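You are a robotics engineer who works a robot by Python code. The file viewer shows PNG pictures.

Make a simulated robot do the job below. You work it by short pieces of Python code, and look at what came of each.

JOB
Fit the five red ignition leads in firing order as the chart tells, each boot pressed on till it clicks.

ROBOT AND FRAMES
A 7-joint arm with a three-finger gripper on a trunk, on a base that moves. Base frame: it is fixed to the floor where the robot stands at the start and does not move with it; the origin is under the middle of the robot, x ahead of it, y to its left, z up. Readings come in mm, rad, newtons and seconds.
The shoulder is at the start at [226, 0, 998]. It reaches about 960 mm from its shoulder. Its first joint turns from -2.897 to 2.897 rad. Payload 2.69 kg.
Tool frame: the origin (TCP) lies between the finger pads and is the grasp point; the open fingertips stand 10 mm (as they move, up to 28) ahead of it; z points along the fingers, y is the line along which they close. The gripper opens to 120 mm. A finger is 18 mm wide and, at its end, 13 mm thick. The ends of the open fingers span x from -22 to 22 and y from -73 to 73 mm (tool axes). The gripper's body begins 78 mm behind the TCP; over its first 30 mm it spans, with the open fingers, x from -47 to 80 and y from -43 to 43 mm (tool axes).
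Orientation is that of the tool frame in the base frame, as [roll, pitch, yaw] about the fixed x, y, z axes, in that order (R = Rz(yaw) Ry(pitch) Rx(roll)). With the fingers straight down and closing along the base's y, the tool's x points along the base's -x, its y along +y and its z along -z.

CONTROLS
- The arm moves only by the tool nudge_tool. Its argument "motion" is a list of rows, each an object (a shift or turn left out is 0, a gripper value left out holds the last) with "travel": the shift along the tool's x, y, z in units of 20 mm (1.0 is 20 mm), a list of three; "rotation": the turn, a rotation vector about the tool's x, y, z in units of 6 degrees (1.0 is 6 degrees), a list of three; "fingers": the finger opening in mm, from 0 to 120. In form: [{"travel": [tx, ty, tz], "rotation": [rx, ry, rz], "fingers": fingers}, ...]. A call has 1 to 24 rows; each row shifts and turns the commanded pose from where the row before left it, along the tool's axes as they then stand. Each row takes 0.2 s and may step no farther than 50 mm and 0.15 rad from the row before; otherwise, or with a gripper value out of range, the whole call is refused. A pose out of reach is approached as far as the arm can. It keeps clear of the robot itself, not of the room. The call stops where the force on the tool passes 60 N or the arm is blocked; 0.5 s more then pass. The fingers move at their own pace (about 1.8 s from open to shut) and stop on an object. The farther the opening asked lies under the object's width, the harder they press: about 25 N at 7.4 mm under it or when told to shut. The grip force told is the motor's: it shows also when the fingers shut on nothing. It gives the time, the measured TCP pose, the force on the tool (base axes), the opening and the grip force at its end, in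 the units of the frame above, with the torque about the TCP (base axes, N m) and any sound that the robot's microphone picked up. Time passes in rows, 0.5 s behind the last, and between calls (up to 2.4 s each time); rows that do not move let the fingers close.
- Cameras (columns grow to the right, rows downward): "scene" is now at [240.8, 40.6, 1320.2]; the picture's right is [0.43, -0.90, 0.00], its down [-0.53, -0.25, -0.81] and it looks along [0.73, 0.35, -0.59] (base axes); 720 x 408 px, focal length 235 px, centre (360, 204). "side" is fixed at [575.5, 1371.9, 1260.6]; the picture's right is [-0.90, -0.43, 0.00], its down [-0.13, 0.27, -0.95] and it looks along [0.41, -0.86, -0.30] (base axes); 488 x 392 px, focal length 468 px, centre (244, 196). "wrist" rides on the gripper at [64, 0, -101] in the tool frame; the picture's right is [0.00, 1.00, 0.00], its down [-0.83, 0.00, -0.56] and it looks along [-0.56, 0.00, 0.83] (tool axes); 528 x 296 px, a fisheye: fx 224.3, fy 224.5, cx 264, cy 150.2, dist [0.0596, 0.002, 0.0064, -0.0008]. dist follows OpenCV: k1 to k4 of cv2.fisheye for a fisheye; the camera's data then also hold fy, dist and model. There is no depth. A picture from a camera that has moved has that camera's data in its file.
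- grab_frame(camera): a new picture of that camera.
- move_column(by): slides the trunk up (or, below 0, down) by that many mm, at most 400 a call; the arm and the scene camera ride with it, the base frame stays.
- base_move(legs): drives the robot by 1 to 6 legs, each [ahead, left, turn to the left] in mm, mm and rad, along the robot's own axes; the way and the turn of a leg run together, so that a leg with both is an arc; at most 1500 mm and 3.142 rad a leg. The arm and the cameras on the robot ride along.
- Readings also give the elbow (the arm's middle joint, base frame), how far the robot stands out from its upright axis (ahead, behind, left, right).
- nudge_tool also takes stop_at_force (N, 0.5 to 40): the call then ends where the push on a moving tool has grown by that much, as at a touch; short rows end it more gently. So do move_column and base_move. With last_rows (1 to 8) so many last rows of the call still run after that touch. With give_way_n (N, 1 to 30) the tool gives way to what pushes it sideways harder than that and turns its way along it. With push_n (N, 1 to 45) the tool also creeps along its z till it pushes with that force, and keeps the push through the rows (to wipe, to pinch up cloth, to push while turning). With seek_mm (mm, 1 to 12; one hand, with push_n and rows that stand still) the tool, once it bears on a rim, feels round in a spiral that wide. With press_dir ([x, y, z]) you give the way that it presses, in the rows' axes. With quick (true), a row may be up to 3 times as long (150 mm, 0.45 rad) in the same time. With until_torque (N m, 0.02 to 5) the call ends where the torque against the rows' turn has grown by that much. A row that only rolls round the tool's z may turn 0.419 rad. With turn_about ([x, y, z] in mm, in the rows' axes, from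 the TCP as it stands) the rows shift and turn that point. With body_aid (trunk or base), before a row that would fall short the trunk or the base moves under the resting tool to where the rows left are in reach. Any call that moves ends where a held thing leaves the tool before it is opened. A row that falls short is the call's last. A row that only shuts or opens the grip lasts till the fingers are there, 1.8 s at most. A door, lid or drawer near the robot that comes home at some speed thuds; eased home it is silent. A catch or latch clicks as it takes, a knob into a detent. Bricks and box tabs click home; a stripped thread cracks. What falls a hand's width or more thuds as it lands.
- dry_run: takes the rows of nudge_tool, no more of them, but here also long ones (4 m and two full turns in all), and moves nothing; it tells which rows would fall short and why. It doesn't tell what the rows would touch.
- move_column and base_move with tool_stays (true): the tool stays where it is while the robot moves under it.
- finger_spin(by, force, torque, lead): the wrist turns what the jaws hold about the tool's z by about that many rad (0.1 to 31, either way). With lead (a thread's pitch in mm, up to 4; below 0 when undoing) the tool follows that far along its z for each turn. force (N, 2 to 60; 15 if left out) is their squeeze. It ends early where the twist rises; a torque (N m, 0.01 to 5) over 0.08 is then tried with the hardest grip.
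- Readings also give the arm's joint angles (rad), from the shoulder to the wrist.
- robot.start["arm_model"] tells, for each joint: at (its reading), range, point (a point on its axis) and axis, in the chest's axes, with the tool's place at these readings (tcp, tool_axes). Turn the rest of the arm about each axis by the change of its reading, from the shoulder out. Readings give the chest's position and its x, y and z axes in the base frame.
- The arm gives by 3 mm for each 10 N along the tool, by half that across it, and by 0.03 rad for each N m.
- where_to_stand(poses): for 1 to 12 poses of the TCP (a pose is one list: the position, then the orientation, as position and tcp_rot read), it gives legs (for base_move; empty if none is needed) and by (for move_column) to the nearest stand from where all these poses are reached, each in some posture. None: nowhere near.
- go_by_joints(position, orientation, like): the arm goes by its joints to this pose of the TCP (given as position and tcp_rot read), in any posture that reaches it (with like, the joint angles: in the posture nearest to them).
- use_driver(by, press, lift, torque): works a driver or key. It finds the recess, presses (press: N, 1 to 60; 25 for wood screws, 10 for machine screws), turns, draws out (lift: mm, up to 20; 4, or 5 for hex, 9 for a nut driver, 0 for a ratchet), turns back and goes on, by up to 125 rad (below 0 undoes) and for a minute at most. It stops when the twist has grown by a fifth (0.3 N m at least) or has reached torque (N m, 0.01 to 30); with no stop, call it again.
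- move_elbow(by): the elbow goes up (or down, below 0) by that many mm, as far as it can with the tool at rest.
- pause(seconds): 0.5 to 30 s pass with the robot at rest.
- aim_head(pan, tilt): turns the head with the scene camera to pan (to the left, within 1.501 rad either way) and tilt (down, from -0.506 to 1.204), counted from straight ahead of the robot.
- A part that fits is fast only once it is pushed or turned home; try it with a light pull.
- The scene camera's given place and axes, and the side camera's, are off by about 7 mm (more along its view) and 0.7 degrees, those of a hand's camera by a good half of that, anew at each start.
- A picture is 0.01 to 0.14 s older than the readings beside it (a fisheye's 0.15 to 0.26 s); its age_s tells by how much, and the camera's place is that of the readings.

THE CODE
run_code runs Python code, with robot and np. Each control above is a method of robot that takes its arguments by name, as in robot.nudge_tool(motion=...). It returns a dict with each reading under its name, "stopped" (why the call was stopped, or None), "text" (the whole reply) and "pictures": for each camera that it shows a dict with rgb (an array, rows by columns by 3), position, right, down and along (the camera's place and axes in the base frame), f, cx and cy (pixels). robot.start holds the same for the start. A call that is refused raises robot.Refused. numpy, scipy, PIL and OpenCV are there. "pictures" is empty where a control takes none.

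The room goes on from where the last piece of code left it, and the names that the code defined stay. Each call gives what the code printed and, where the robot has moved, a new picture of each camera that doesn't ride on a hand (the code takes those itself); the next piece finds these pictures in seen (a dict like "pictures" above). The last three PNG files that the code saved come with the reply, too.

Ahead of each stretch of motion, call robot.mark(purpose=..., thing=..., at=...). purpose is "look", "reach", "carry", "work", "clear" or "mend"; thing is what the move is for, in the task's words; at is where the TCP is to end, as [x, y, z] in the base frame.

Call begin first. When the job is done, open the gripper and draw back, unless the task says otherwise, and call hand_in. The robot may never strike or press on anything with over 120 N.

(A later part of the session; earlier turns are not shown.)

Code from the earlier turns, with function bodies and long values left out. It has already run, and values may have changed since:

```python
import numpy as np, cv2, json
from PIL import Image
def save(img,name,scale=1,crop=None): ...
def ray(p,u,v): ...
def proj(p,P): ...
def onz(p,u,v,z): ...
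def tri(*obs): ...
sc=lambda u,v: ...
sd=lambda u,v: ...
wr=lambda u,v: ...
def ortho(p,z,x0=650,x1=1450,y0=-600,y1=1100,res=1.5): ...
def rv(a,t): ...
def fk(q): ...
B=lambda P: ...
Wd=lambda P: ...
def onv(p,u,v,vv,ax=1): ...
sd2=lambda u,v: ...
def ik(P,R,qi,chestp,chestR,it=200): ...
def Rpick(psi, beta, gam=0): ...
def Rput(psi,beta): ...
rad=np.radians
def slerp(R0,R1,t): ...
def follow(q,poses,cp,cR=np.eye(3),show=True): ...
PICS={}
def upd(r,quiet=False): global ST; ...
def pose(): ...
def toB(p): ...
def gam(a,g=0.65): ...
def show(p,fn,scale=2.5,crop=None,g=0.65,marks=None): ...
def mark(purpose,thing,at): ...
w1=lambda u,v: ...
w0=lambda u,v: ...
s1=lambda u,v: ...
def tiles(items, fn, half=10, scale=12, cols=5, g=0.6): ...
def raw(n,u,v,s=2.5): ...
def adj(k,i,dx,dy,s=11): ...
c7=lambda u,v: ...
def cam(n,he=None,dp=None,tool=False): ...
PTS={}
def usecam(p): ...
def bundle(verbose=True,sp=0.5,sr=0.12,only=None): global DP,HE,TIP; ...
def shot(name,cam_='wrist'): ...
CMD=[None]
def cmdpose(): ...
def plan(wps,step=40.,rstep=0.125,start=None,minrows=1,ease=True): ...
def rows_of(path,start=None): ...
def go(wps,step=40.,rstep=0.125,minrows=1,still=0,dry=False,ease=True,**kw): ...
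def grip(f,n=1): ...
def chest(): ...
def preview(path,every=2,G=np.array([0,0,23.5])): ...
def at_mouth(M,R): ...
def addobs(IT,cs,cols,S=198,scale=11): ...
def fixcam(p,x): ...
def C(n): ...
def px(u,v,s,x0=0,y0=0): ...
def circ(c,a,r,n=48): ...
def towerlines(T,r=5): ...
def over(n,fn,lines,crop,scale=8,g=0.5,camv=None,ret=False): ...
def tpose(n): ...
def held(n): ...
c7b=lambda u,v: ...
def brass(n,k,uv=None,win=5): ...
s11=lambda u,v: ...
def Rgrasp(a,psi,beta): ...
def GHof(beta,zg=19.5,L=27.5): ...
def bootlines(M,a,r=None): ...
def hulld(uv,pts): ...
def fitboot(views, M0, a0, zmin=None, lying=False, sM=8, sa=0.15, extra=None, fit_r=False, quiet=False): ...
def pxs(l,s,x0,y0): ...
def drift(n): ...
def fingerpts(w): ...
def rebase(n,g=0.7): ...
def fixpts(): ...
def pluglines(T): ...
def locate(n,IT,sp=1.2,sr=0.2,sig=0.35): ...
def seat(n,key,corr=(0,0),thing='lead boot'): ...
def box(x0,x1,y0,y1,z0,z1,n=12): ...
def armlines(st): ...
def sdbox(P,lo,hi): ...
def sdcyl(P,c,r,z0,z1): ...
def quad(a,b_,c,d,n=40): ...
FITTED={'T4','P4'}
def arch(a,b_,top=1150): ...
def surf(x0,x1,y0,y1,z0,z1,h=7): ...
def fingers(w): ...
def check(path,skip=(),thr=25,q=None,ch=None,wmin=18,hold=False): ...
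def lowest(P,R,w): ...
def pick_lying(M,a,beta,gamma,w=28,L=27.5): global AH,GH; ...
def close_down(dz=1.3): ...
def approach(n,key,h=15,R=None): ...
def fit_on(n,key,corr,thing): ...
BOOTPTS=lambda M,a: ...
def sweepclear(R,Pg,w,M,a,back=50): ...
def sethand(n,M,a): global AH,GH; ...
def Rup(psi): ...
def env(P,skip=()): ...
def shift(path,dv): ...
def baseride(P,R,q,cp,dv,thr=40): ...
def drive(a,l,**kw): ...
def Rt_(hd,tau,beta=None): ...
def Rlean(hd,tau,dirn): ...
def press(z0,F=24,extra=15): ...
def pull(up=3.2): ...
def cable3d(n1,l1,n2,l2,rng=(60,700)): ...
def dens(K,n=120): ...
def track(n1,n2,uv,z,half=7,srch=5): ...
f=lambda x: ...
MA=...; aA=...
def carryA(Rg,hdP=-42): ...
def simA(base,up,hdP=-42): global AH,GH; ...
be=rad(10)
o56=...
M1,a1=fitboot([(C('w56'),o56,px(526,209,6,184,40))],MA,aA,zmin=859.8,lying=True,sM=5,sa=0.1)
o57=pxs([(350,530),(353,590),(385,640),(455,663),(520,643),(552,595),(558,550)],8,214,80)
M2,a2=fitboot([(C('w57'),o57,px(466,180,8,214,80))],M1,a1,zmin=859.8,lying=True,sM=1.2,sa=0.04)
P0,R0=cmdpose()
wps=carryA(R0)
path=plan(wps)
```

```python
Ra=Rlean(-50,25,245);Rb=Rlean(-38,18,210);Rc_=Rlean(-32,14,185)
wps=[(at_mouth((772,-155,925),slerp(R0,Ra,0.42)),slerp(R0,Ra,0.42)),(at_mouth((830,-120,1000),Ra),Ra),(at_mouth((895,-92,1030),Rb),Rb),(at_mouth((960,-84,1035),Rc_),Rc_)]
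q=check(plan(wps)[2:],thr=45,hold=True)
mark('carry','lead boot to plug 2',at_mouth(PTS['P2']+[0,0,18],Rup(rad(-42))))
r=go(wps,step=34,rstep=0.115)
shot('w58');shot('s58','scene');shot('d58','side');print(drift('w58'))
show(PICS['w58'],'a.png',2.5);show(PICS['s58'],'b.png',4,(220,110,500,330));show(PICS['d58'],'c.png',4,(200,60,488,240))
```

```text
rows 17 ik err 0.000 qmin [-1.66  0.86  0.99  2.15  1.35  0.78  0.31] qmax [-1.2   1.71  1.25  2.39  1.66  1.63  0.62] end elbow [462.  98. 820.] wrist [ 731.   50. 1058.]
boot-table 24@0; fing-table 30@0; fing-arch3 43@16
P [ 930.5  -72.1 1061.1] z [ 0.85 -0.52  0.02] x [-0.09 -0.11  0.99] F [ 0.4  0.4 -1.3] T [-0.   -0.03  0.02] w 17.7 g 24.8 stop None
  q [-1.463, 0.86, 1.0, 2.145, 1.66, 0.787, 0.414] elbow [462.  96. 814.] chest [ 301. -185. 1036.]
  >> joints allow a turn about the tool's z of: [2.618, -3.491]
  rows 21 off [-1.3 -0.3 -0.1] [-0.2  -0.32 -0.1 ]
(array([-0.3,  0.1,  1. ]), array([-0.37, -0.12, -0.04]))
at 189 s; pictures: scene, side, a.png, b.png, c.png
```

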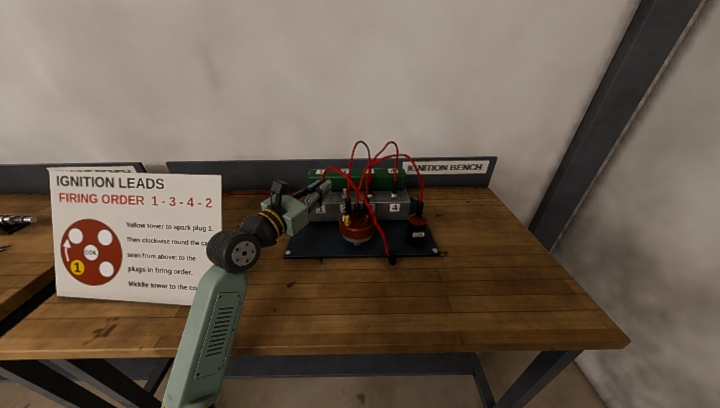

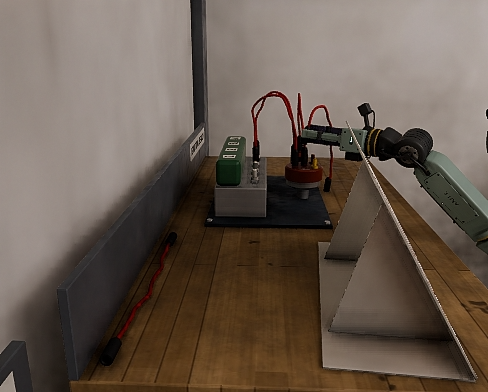

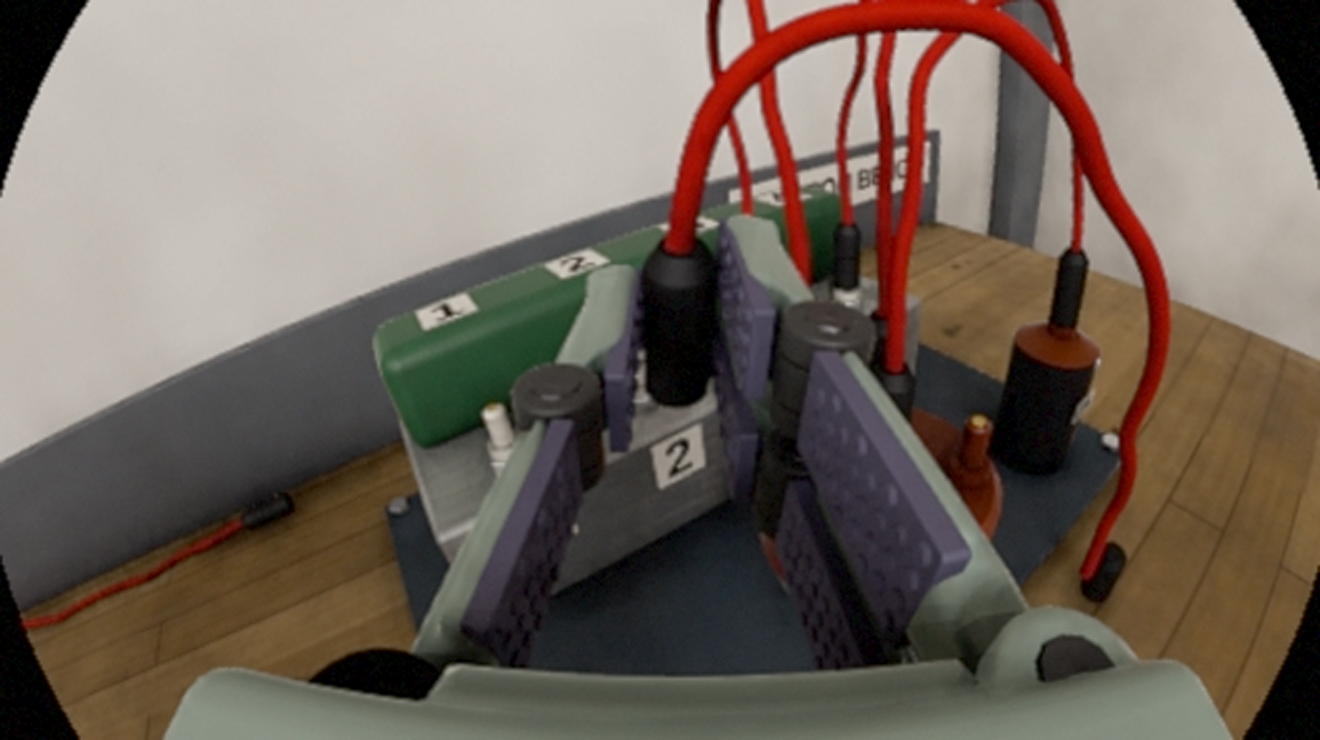

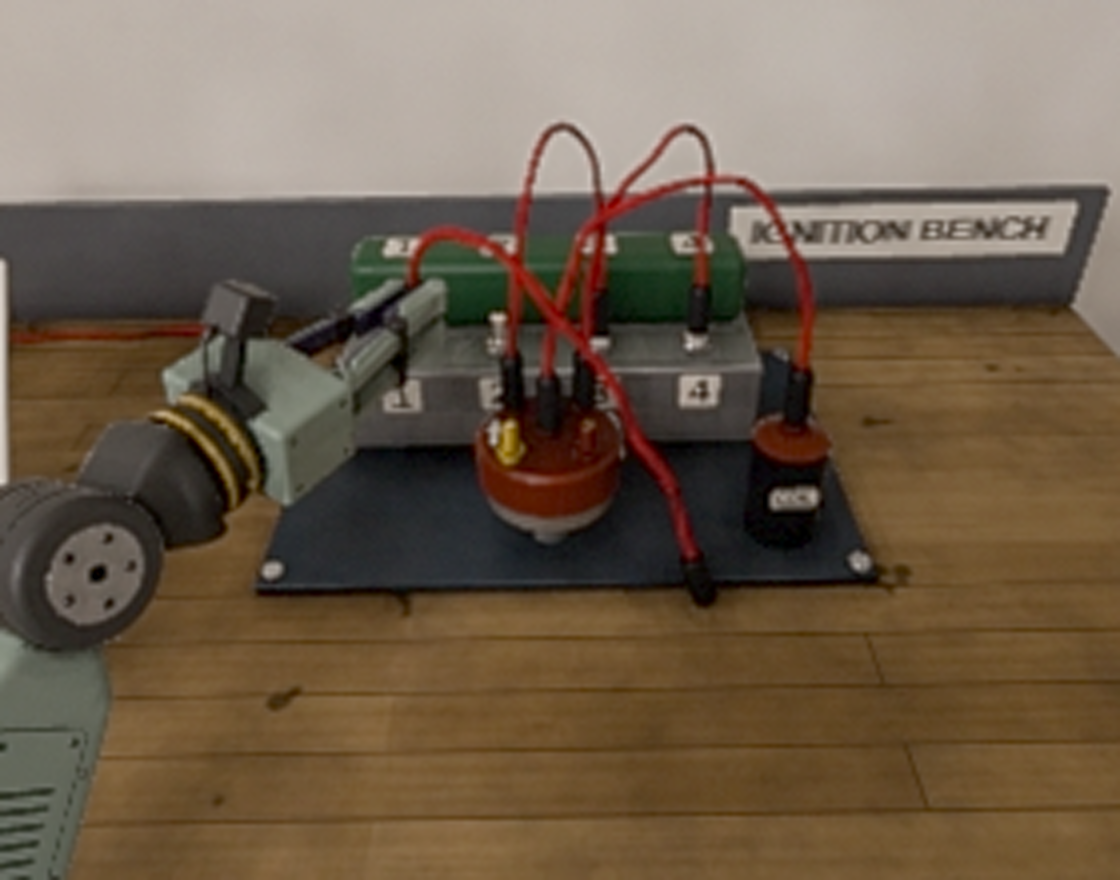

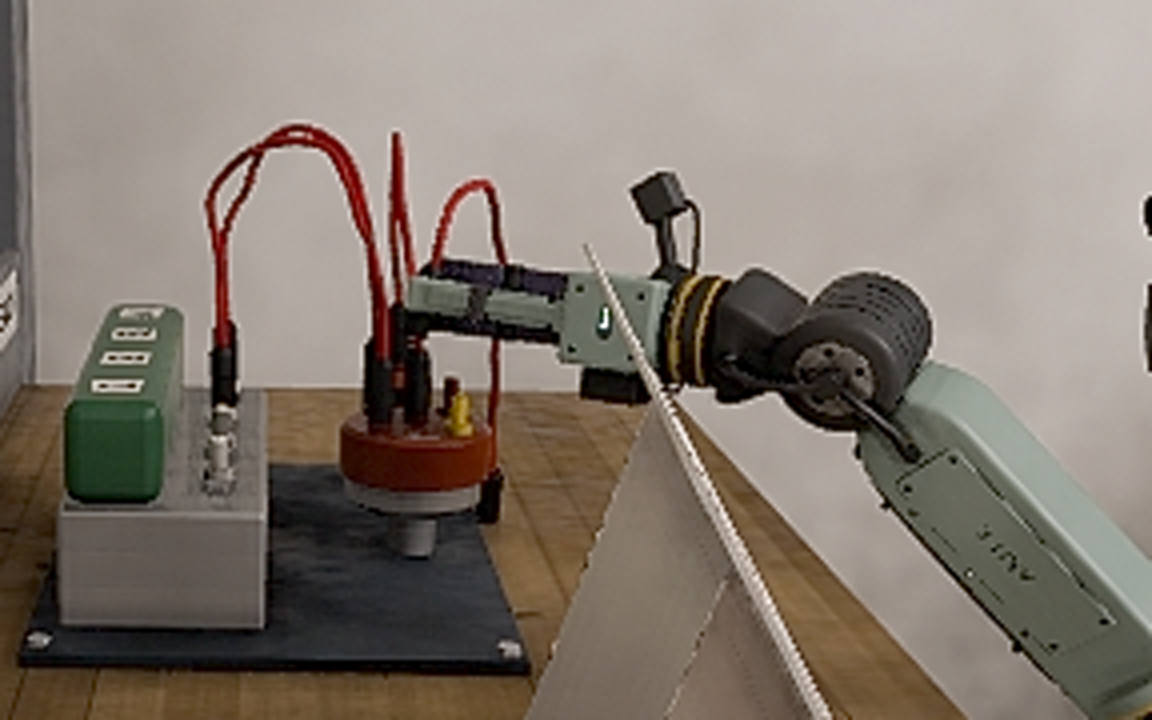

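```python
print(tri((C('w58'),*px(1110,558,2.5)),(C('s58'),*px(704,596,4,220,110)),(C('d58'),*px(488,519,4,200,60))))
print(tri((C('w58'),*px(1089,574,2.5)),(C('s58'),*px(693,556,4,220,110)),(C('d58'),*px(494,470,4,200,60))))
cw=pxs([(680,245),(700,140),(750,65),(830,25),(920,12),(1000,35),(1060,90),(1110,190),(1150,260),(1157,350),(1128,440),(1120,510),(1089,574)],2.5,0,0)
cs=pxs([(413,280),(418,245),(445,233),(490,248),(530,285),(570,330),(610,380),(640,440),(672,485),(693,556)],4,220,110)
print(cable3d('w58',cw,'s58',cs).round())
show(PICS['w58'],'a.png',10,(415,195,470,255),0.55);show(PICS['d58'],'b.png',12,(300,165,345,205),0.55)
```

```text
(array([ 874.58, -277.18,  871.11]), [14.0, 6.3, 11.2])
(array([ 876.34, -256.03,  902.63]), [15.7, 9.6, 6.8])
[[1042. -138. 1041.]
 [ 977. -111. 1096.]
 [ 944. -105. 1117.]
 [ 926. -111. 1124.]
 [ 913. -122. 1126.]
 [ 883.  -97. 1122.]
 [ 897. -153. 1111.]
 [ 890. -176. 1087.]
 [ 880. -194. 1067.]
 [ 874. -215. 1032.]
 [ 876. -242.  977.]
 [ 868. -257.  932.]
 [ 866. -247.  895.]]
at 189 s; pictures: a.png, b.png
```

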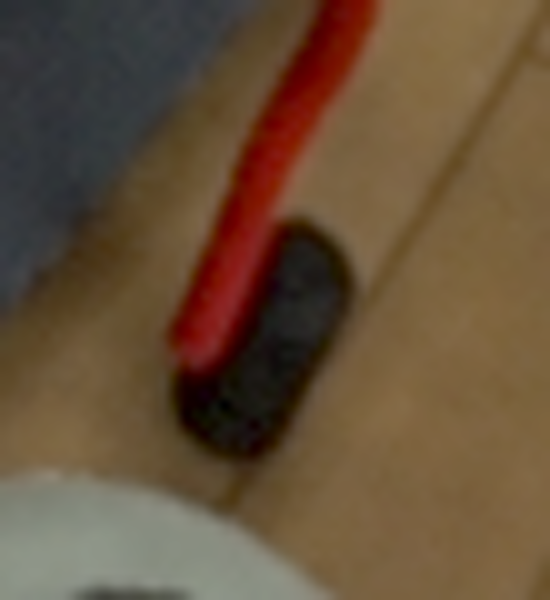

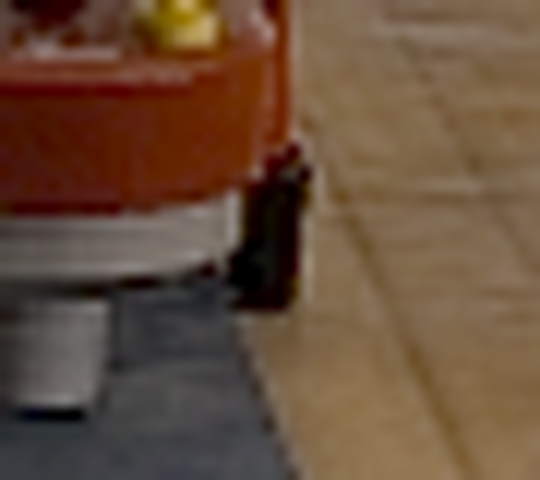

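```python
shot('w59');shot('s59','scene');shot('d59','side')
show(PICS['w59'],'a.png',2.5);show(PICS['s59'],'b.png',4,(220,110,500,330));show(PICS['d59'],'c.png',4,(200,60,488,240))
```

```text
at 190 s; pictures: a.png, b.png, c.png
```

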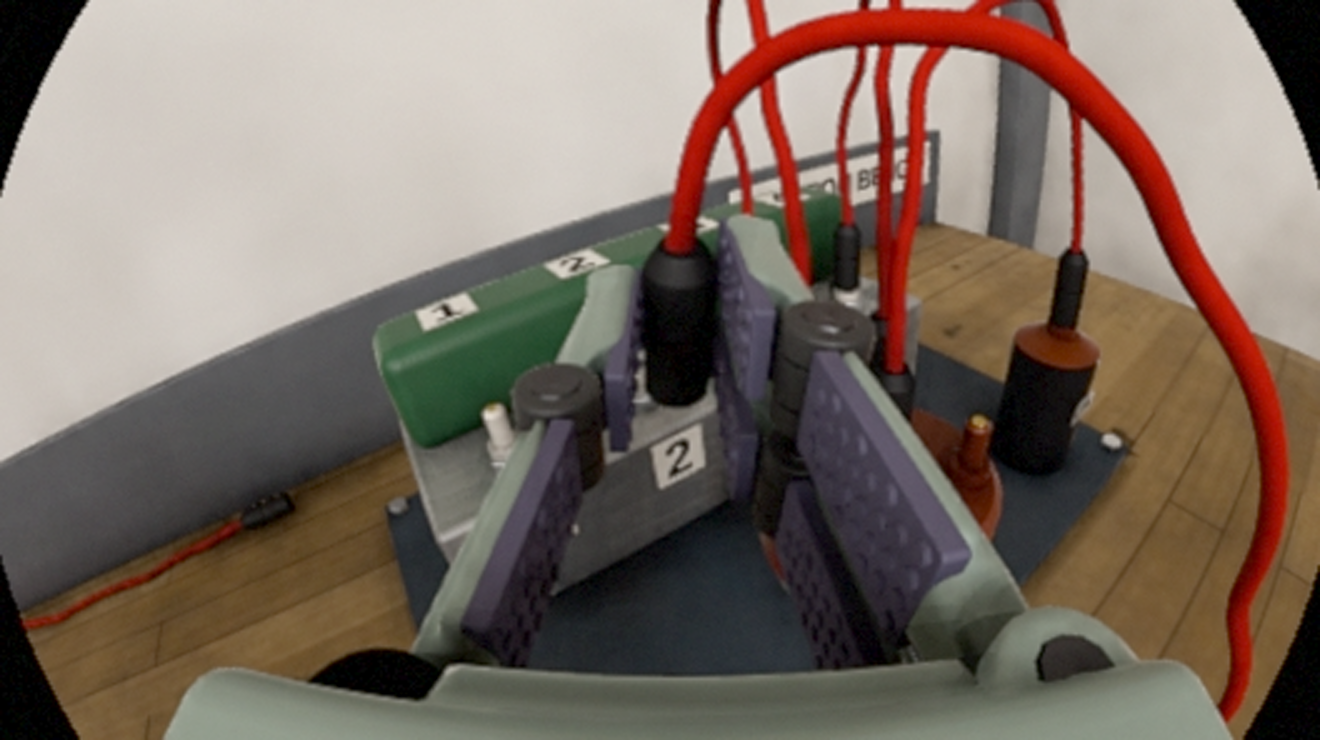

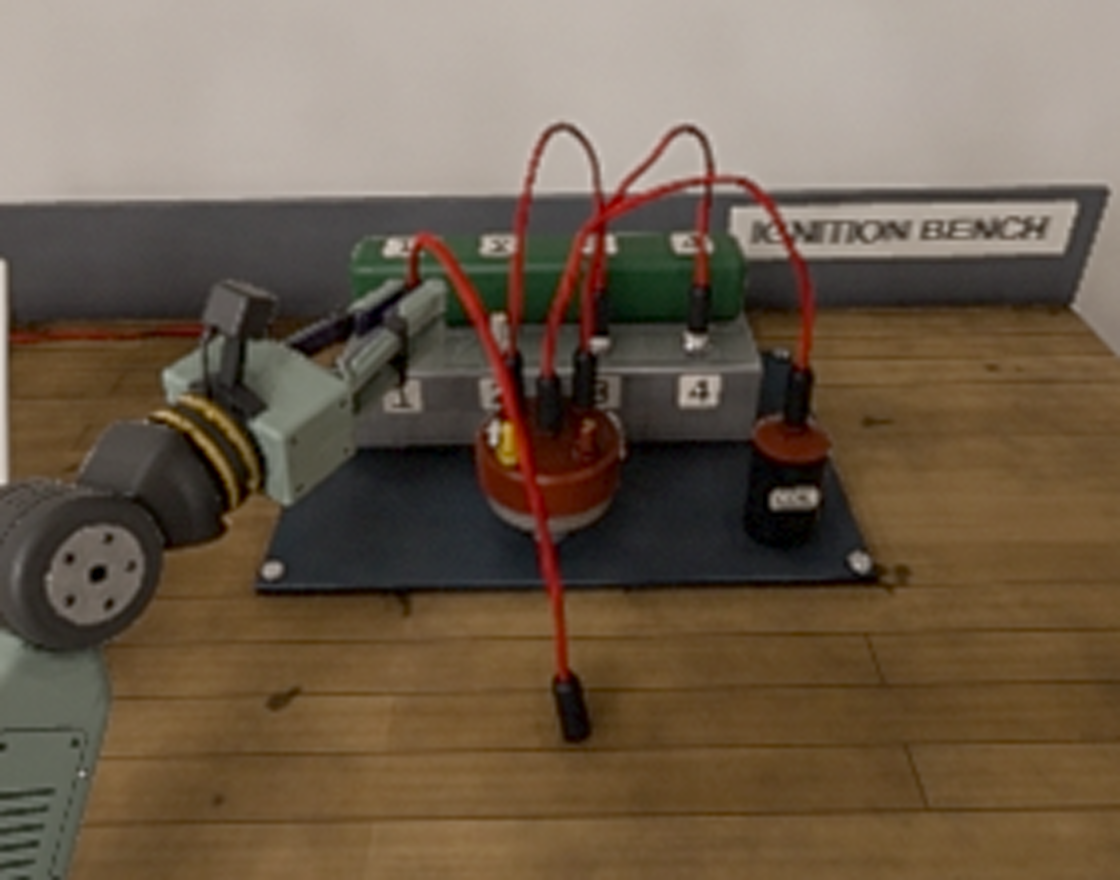

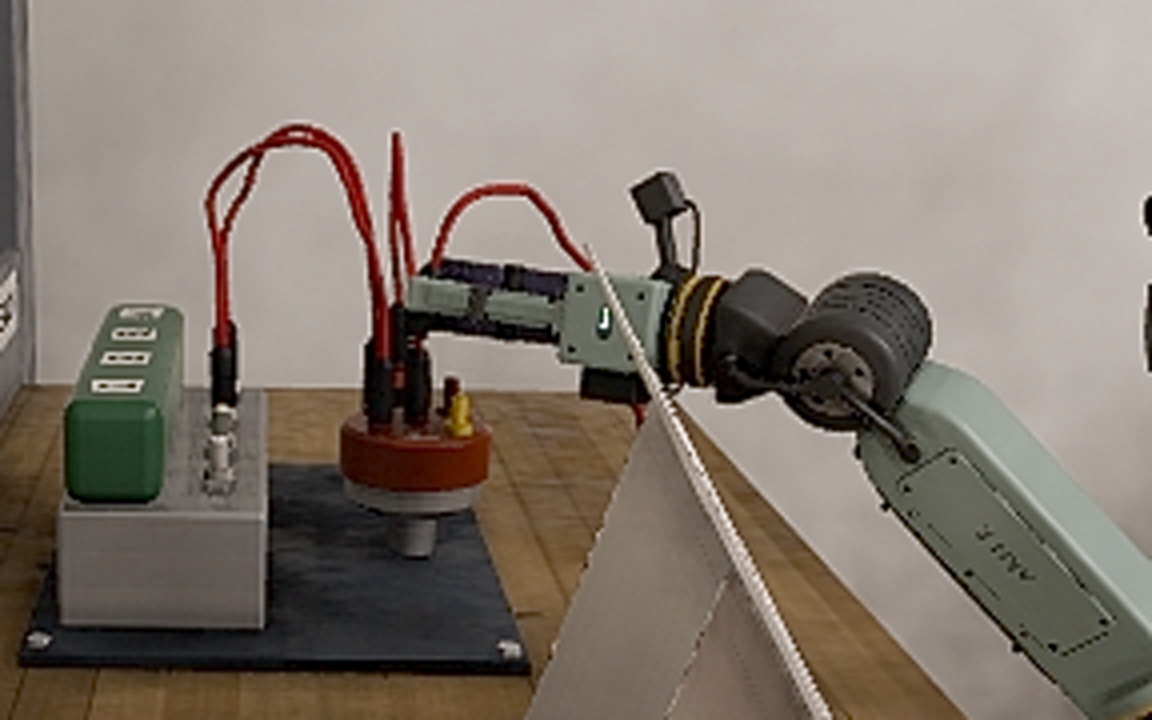

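```python
Pc,Rc=cmdpose()
r=upd(robot.move_elbow(by=70));CMD[0]=None
ims=[]
for i in range(6):
    shot('s60_%d'%i,'scene');ims.append(cv2.resize(gam(PICS['s60_%d'%i]['rgb'],0.6)[150:320,290:420],None,fx=2,fy=2,interpolation=cv2.INTER_CUBIC));print(PICS['s60_%d'%i].get('age_s'),end=' ')
Image.fromarray(np.hstack(ims)).save('a.png')
```

```text
P [ 930.7  -70.9 1063. ] z [ 0.85 -0.52  0.02] x [-0.09 -0.11  0.99] F [-0.   0.8 -0.5] T [ 0.02 -0.03  0.02] w 17.7 g 25.0 stop None
  q [-1.599, 1.091, 1.216, 2.147, 1.531, 0.532, 0.4] elbow [427. 138. 882.] chest [ 301. -185. 1037.]
0.053 0.053 0.053 0.053 0.053 0.053
at 191 s; pictures: scene, side, a.png
```

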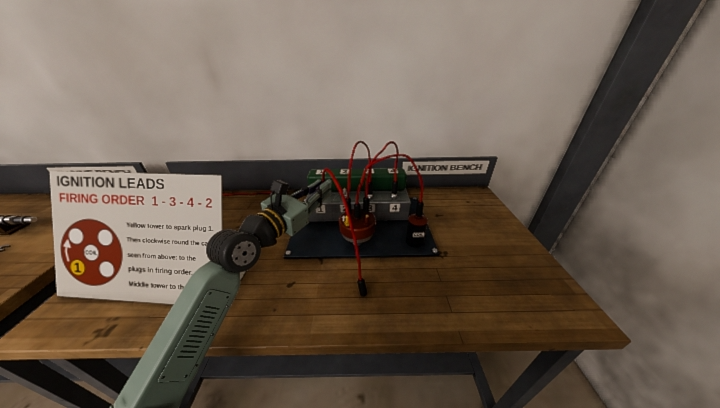

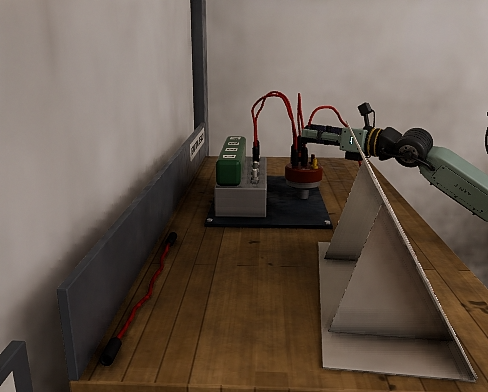

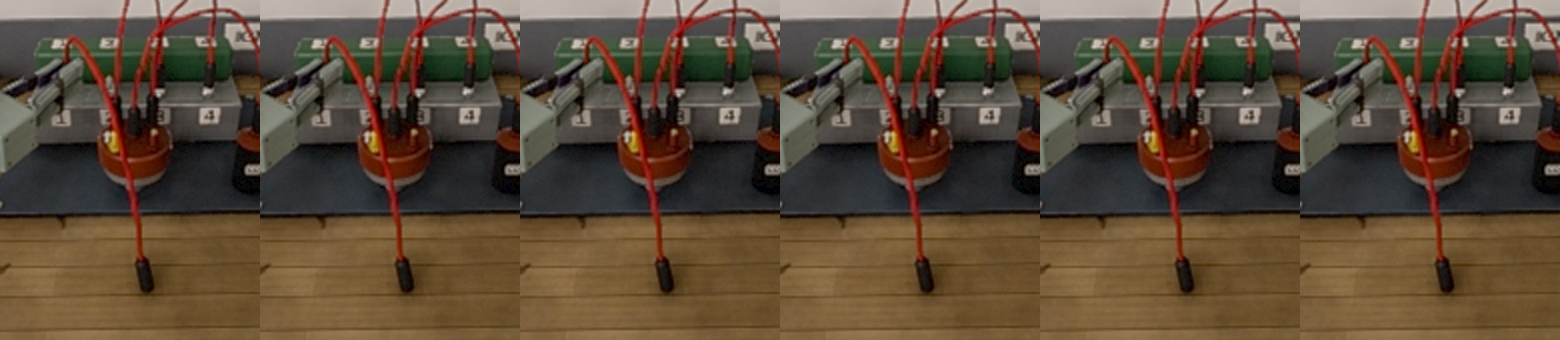

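```python
print(onz(C('s60_5'),363,296,860))
shot('w60');rebase('w60',0.8)
Rb=Rlean(-35,13,172);Rd=Rlean(-42,6,175)
wps=[(at_mouth((1022,-93,1033),Rb),Rb),(at_mouth(PTS['P2']+[0,0,32],Rd),Rd)]
path=plan(wps+[(at_mouth(PTS['P2']+[0,0,-20],Rup(rad(-42))),Rup(rad(-42)))]);check(path,thr=45,hold=True,skip=('P2',))
r=go(wps,step=24)
shot('w61');shot('s61','scene');shot('d61','side');print(drift('w61'))
show(PICS['w61'],'a.png',2.5);show(PICS['s61'],'b.png',4,(220,110,500,330))
over('w61','c.png',bootlines(*held('w61'))+pluglines(PTS['P2']),(214,80,324,210),8)
```

```text
[ 771.38 -181.6   860.  ]
rows 8 ik err 0.000 qmin [-1.57  1.09  1.13  1.66  1.26  0.53  0.42] qmax [-1.19  1.19  1.21  2.11  1.51  0.71  0.66] end elbow [555. 117. 911.] wrist [ 887.   46. 1035.]
fing-cover 14@7; boot-block 17@7; boot-cover 23@5; fing-block 23@7; fing-P1 27@7; fing-arch3 30@1; fore-chart 31@6; wrist-chart 32@3; body-cap 37@7; fing-T3 38@1; fing-cap 40@7; fore-table 41@7; body-T3 41@7; body-block 42@7; boot-arch3 43@1; body-arch3 44@7
P [1055.8 -110.3 1039.8] z [ 0.75 -0.66 -0.1 ] x [ 0.03 -0.12  0.99] F [ 0.4  0.6 -0.8] T [-0.02 -0.06  0.  ] w 17.7 g 25.1 stop None
  q [-1.19, 1.185, 1.119, 1.679, 1.276, 0.684, 0.66] elbow [560. 115. 914.] chest [ 301. -185. 1036.]
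  >> joints allow a turn about the tool's z of: [2.269, -5.411]
  rows 9 off [-0.4 -1.7 -2.4] [ 0.37 -0.07  0.15]
(array([ 0.6,  0.7, -1.4]), array([0.19, 0.15, 0.04]))
at 193 s; pictures: scene, side, a.png, b.png, c.png
```

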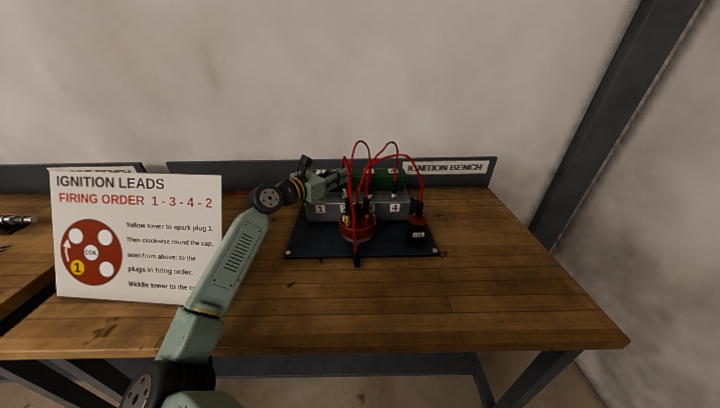

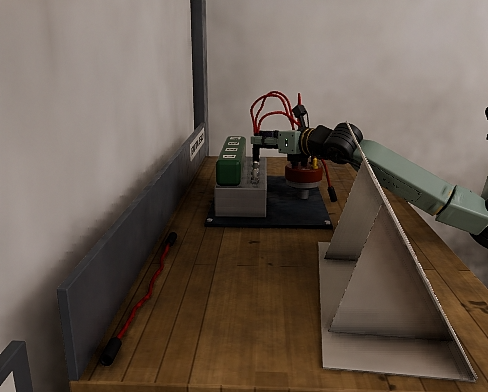

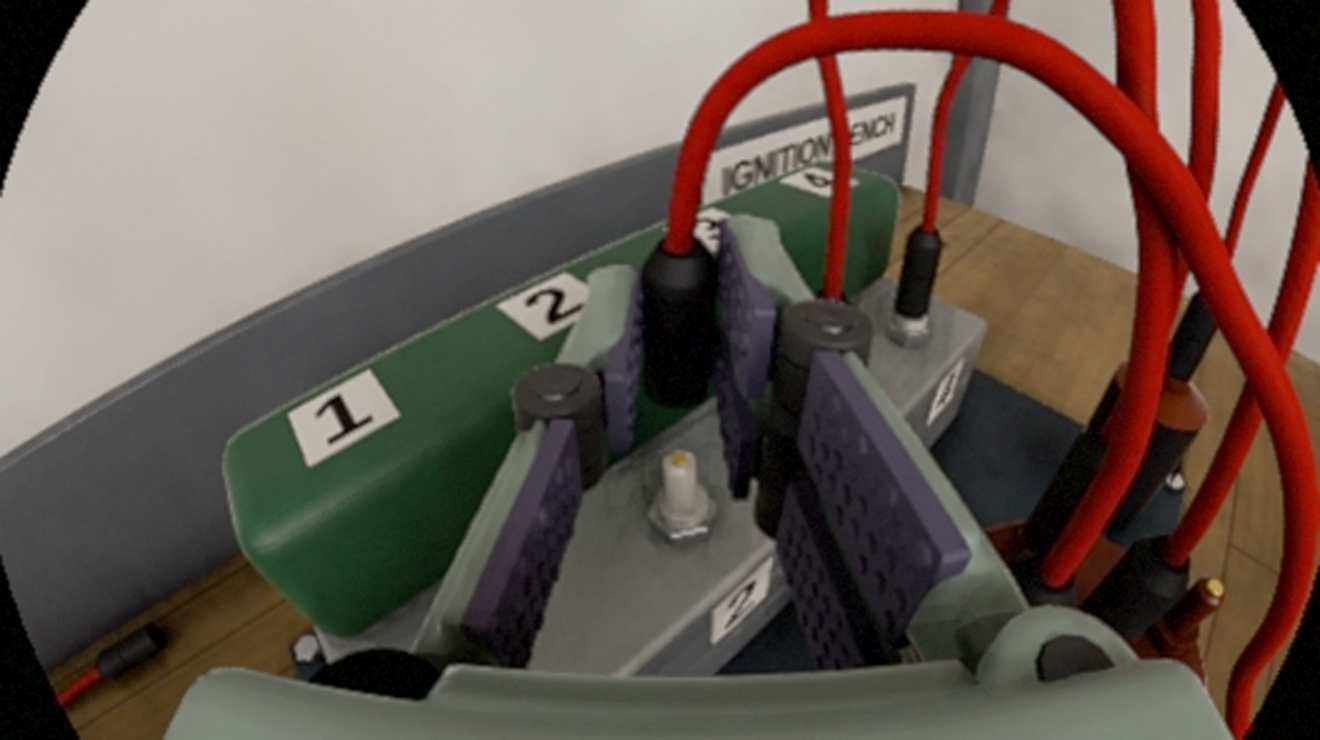

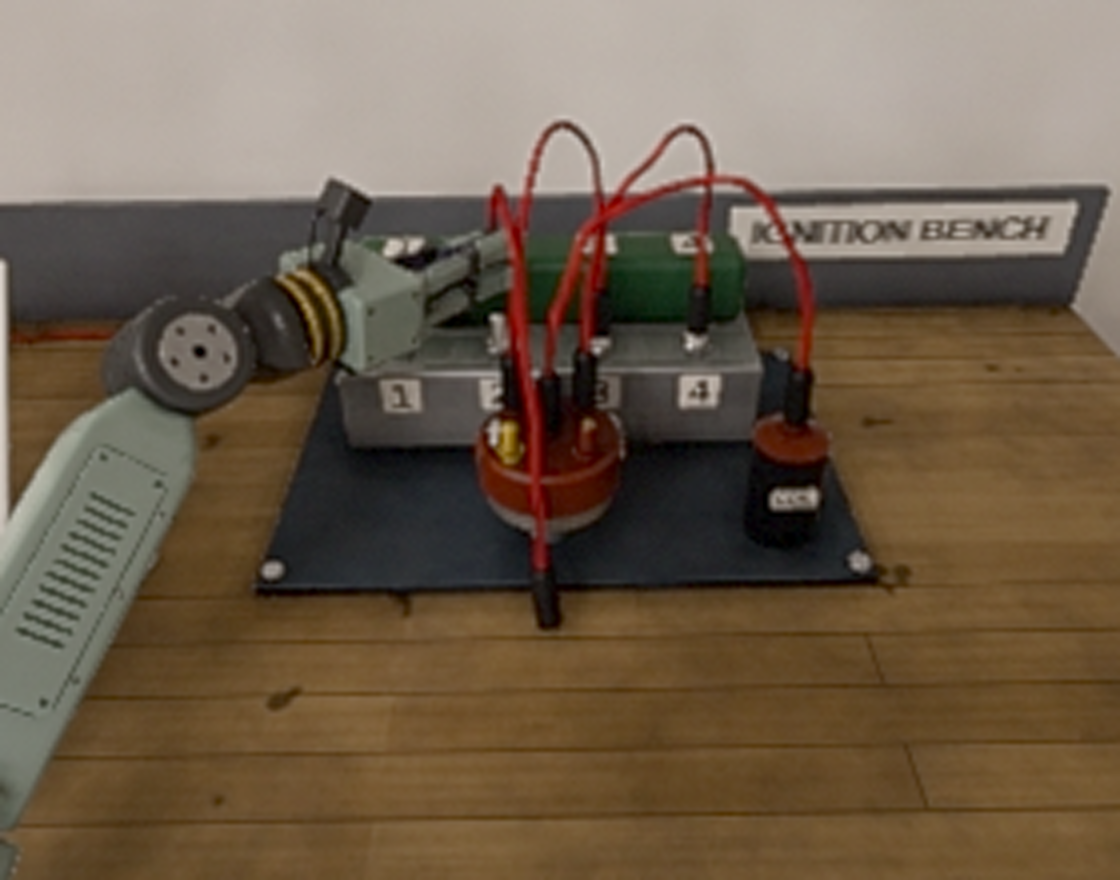

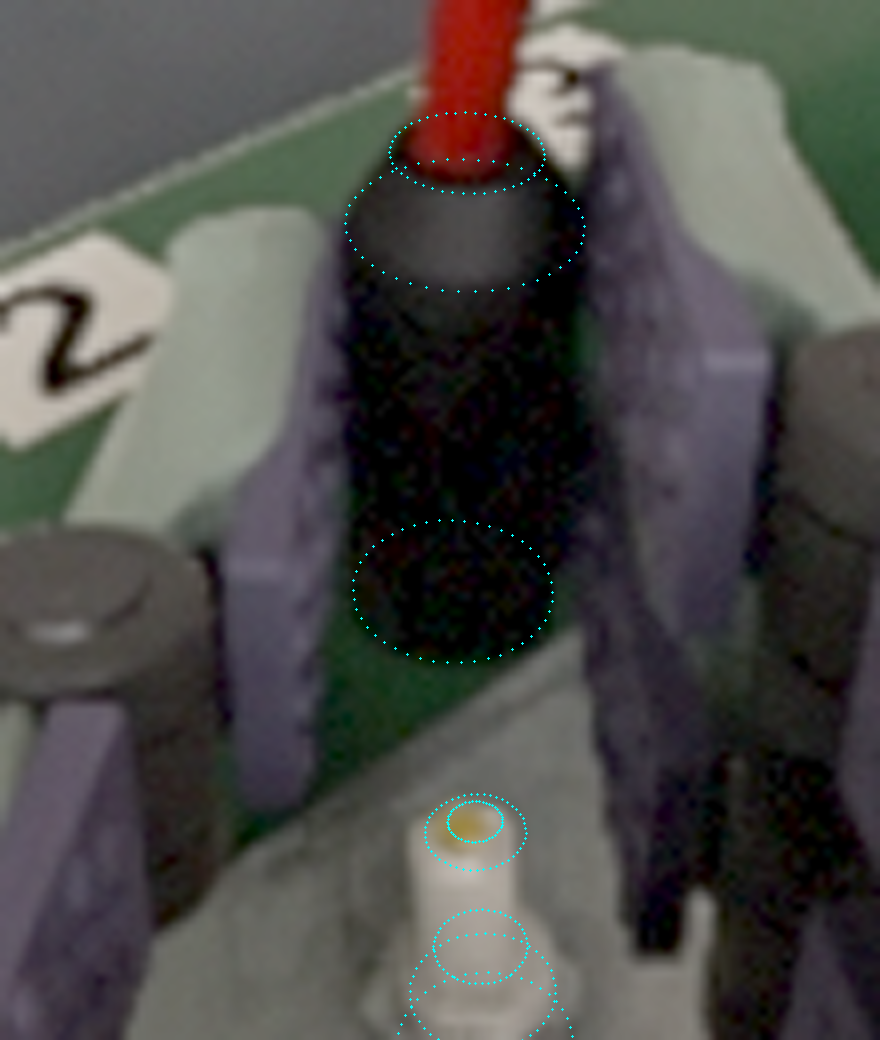

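```python
IT=[['w61',*px(462,827,8,214,80),'P2'],brass('w61','T2',px(1214,587,2.5),3)]
locate('w61',IT,1.3,0.25)
M,a=held('w61');print('mouth-top',(M-PTS['P2']).round(1),a.round(3),drift('w61'))
r=approach('w61','P2',16,Rup(rad(-42)))
shot('w62');shot('s62','scene');shot('d62','side')
IT=[brass('w62','P2',None,4),brass('w62','T2',None,4)]
tiles(IT,'a.png');locate('w62',IT,1.3,0.25)
M,a=held('w62');print('mouth-top',(M-PTS['P2']).round(1),a.round(3),drift('w62'))
over('w62','b.png',bootlines(*held('w62'))+pluglines(PTS['P2']),(214,80,324,210),8)
```

```text
dp [-0.25 -1.38 -0.13 -0.01 -0.04 -0.04] res [ 0.1 -0.  -0.   0. ]
mouth-top [ 0.3 -0.6 30.4] [ 0.1  -0.01 -0.99] (array([ 0.4, -0.7, -1.5]), array([0.17, 0.11, 0.  ]))
P [1059.3 -108.1 1028.7] z [ 0.73 -0.66 -0.19] x [ 0.14 -0.12  0.98] F [-1.6 -0.5 -1. ] T [ 0.   -0.02  0.01] w 17.7 g 24.3 stop None
  q [-1.19, 1.241, 1.148, 1.655, 1.276, 0.728, 0.569] elbow [559. 123. 935.] chest [ 301. -185. 1036.]
  >> joints allow a turn about the tool's z of: [2.443, -5.061]
  rows 4 off [ 0.2  0.2 -1.3] [ 0.39  0.06 -0.06]
dp [-0.41 -1.33 -0.57  0.04 -0.15 -0.16] res [ 0.1 -0.1 -0.1  0.1]
mouth-top [-0.1 -0.1 17. ] [-0.  0. -1.] (array([ 0.3, -0.7, -0.6]), array([ 0.15,  0.02, -0.17]))
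at 194 s; pictures: scene, side, a.png, b.png
```

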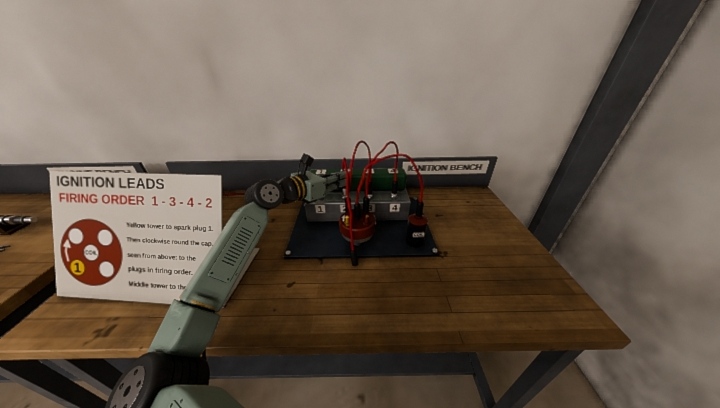

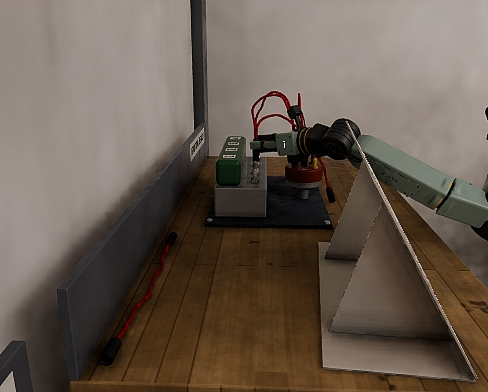

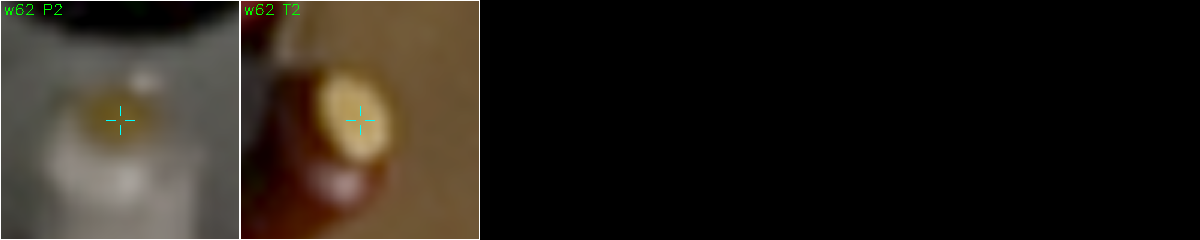

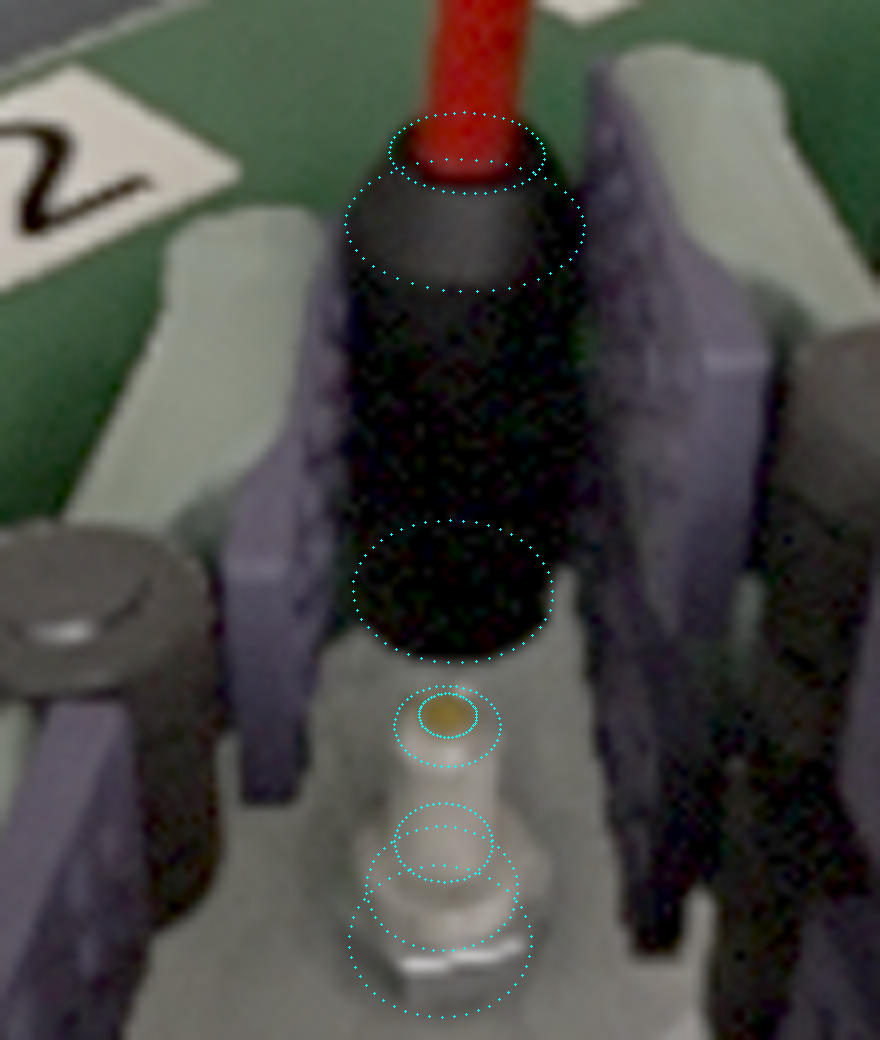

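```python
ok,z0=fit_on('w62','P2',(0,0),'lead boot on plug 2')
```

```text
P [1059.6 -110.3 1004.8] z [ 0.73 -0.66 -0.18] x [ 0.13 -0.12  0.98] F [ 0.7 -1.3 -0.4] T [-0.03 -0.02 -0.01] w 17.7 g 24.7 stop stopped in row 12: the force on the tool changed by as much as was asked; the commanded pose now lies on the row's line, as far along as the tool got
  q [-1.192, 1.194, 1.166, 1.653, 1.283, 0.716, 0.614] elbow [556. 118. 917.] chest [ 301. -185. 1036.]
  >> joints allow a turn about the tool's z of: [2.443, -5.236]
  >> stopped in row 12: the force on the tool changed by as much as was asked; the commanded pose now lies on the row's line, as far along as the tool got
  rows 15 off [ 0.5 -2.1 10.7] [ 0.05 -0.4  -0.18]
depth 8.3
P [1060.  -111.1  988.9] z [ 0.73 -0.66 -0.16] x [ 0.12 -0.11  0.99] F [ 3.4 -4.4 16.7] T [-0.34 -0.32 -0.05] w 17.7 g 25.0 stop None
  q [-1.197, 1.148, 1.176, 1.651, 1.283, 0.703, 0.658] elbow [555. 110. 903.] chest [ 299. -186. 1038.]
  >> joints allow a turn about the tool's z of: [2.269, -5.411]
  >> heard: snap
  rows 18 off [ 0.3 -0.8 10.8] [-0.64 -0.58  0.11]
depth 24.2 heard snap
P [1060.7 -110.1  990.1] z [ 0.72 -0.66 -0.19] x [ 0.14 -0.12  0.98] F [ 2.3 -5.  -5.7] T [-0.11 -0.07 -0.03] w 17.7 g 25.1 stop None
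  q [-1.196, 1.171, 1.18, 1.649, 1.285, 0.719, 0.634] elbow [557. 114. 909.] chest [ 301. -185. 1037.]
  >> mean force: [3.49, -4.02, -4.81]
  >> joints allow a turn about the tool's z of: [2.269, -5.236]
  rows 4 off [ 1.1  0.2 -1.8] [ 0.13  0.73 -0.32]
rose 1.2
holds True
at 202 s; pictures: scene, side
```

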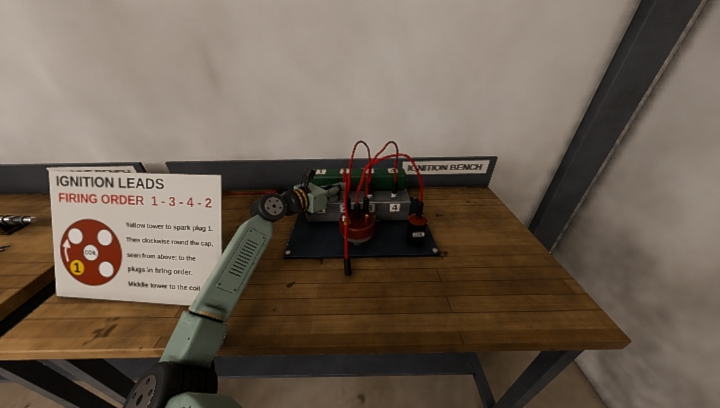

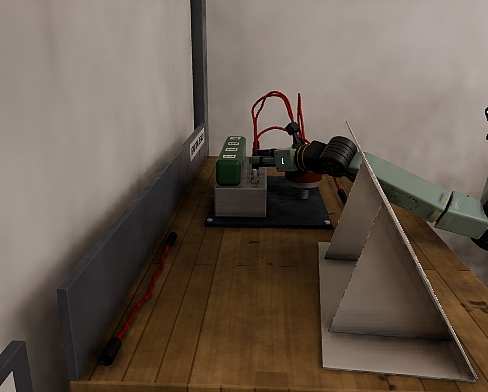

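```python
FITTED.add('P2')
shot('s63','scene');shot('d63','side');shot('w63')
show(PICS['s63'],'a.png',16,(328,245,368,285),0.55);show(PICS['d63'],'b.png',7,(230,80,380,220),0.55);show(PICS['w63'],'c.png',2.5)
```

```text
at 202 s; pictures: a.png, b.png, c.png
```

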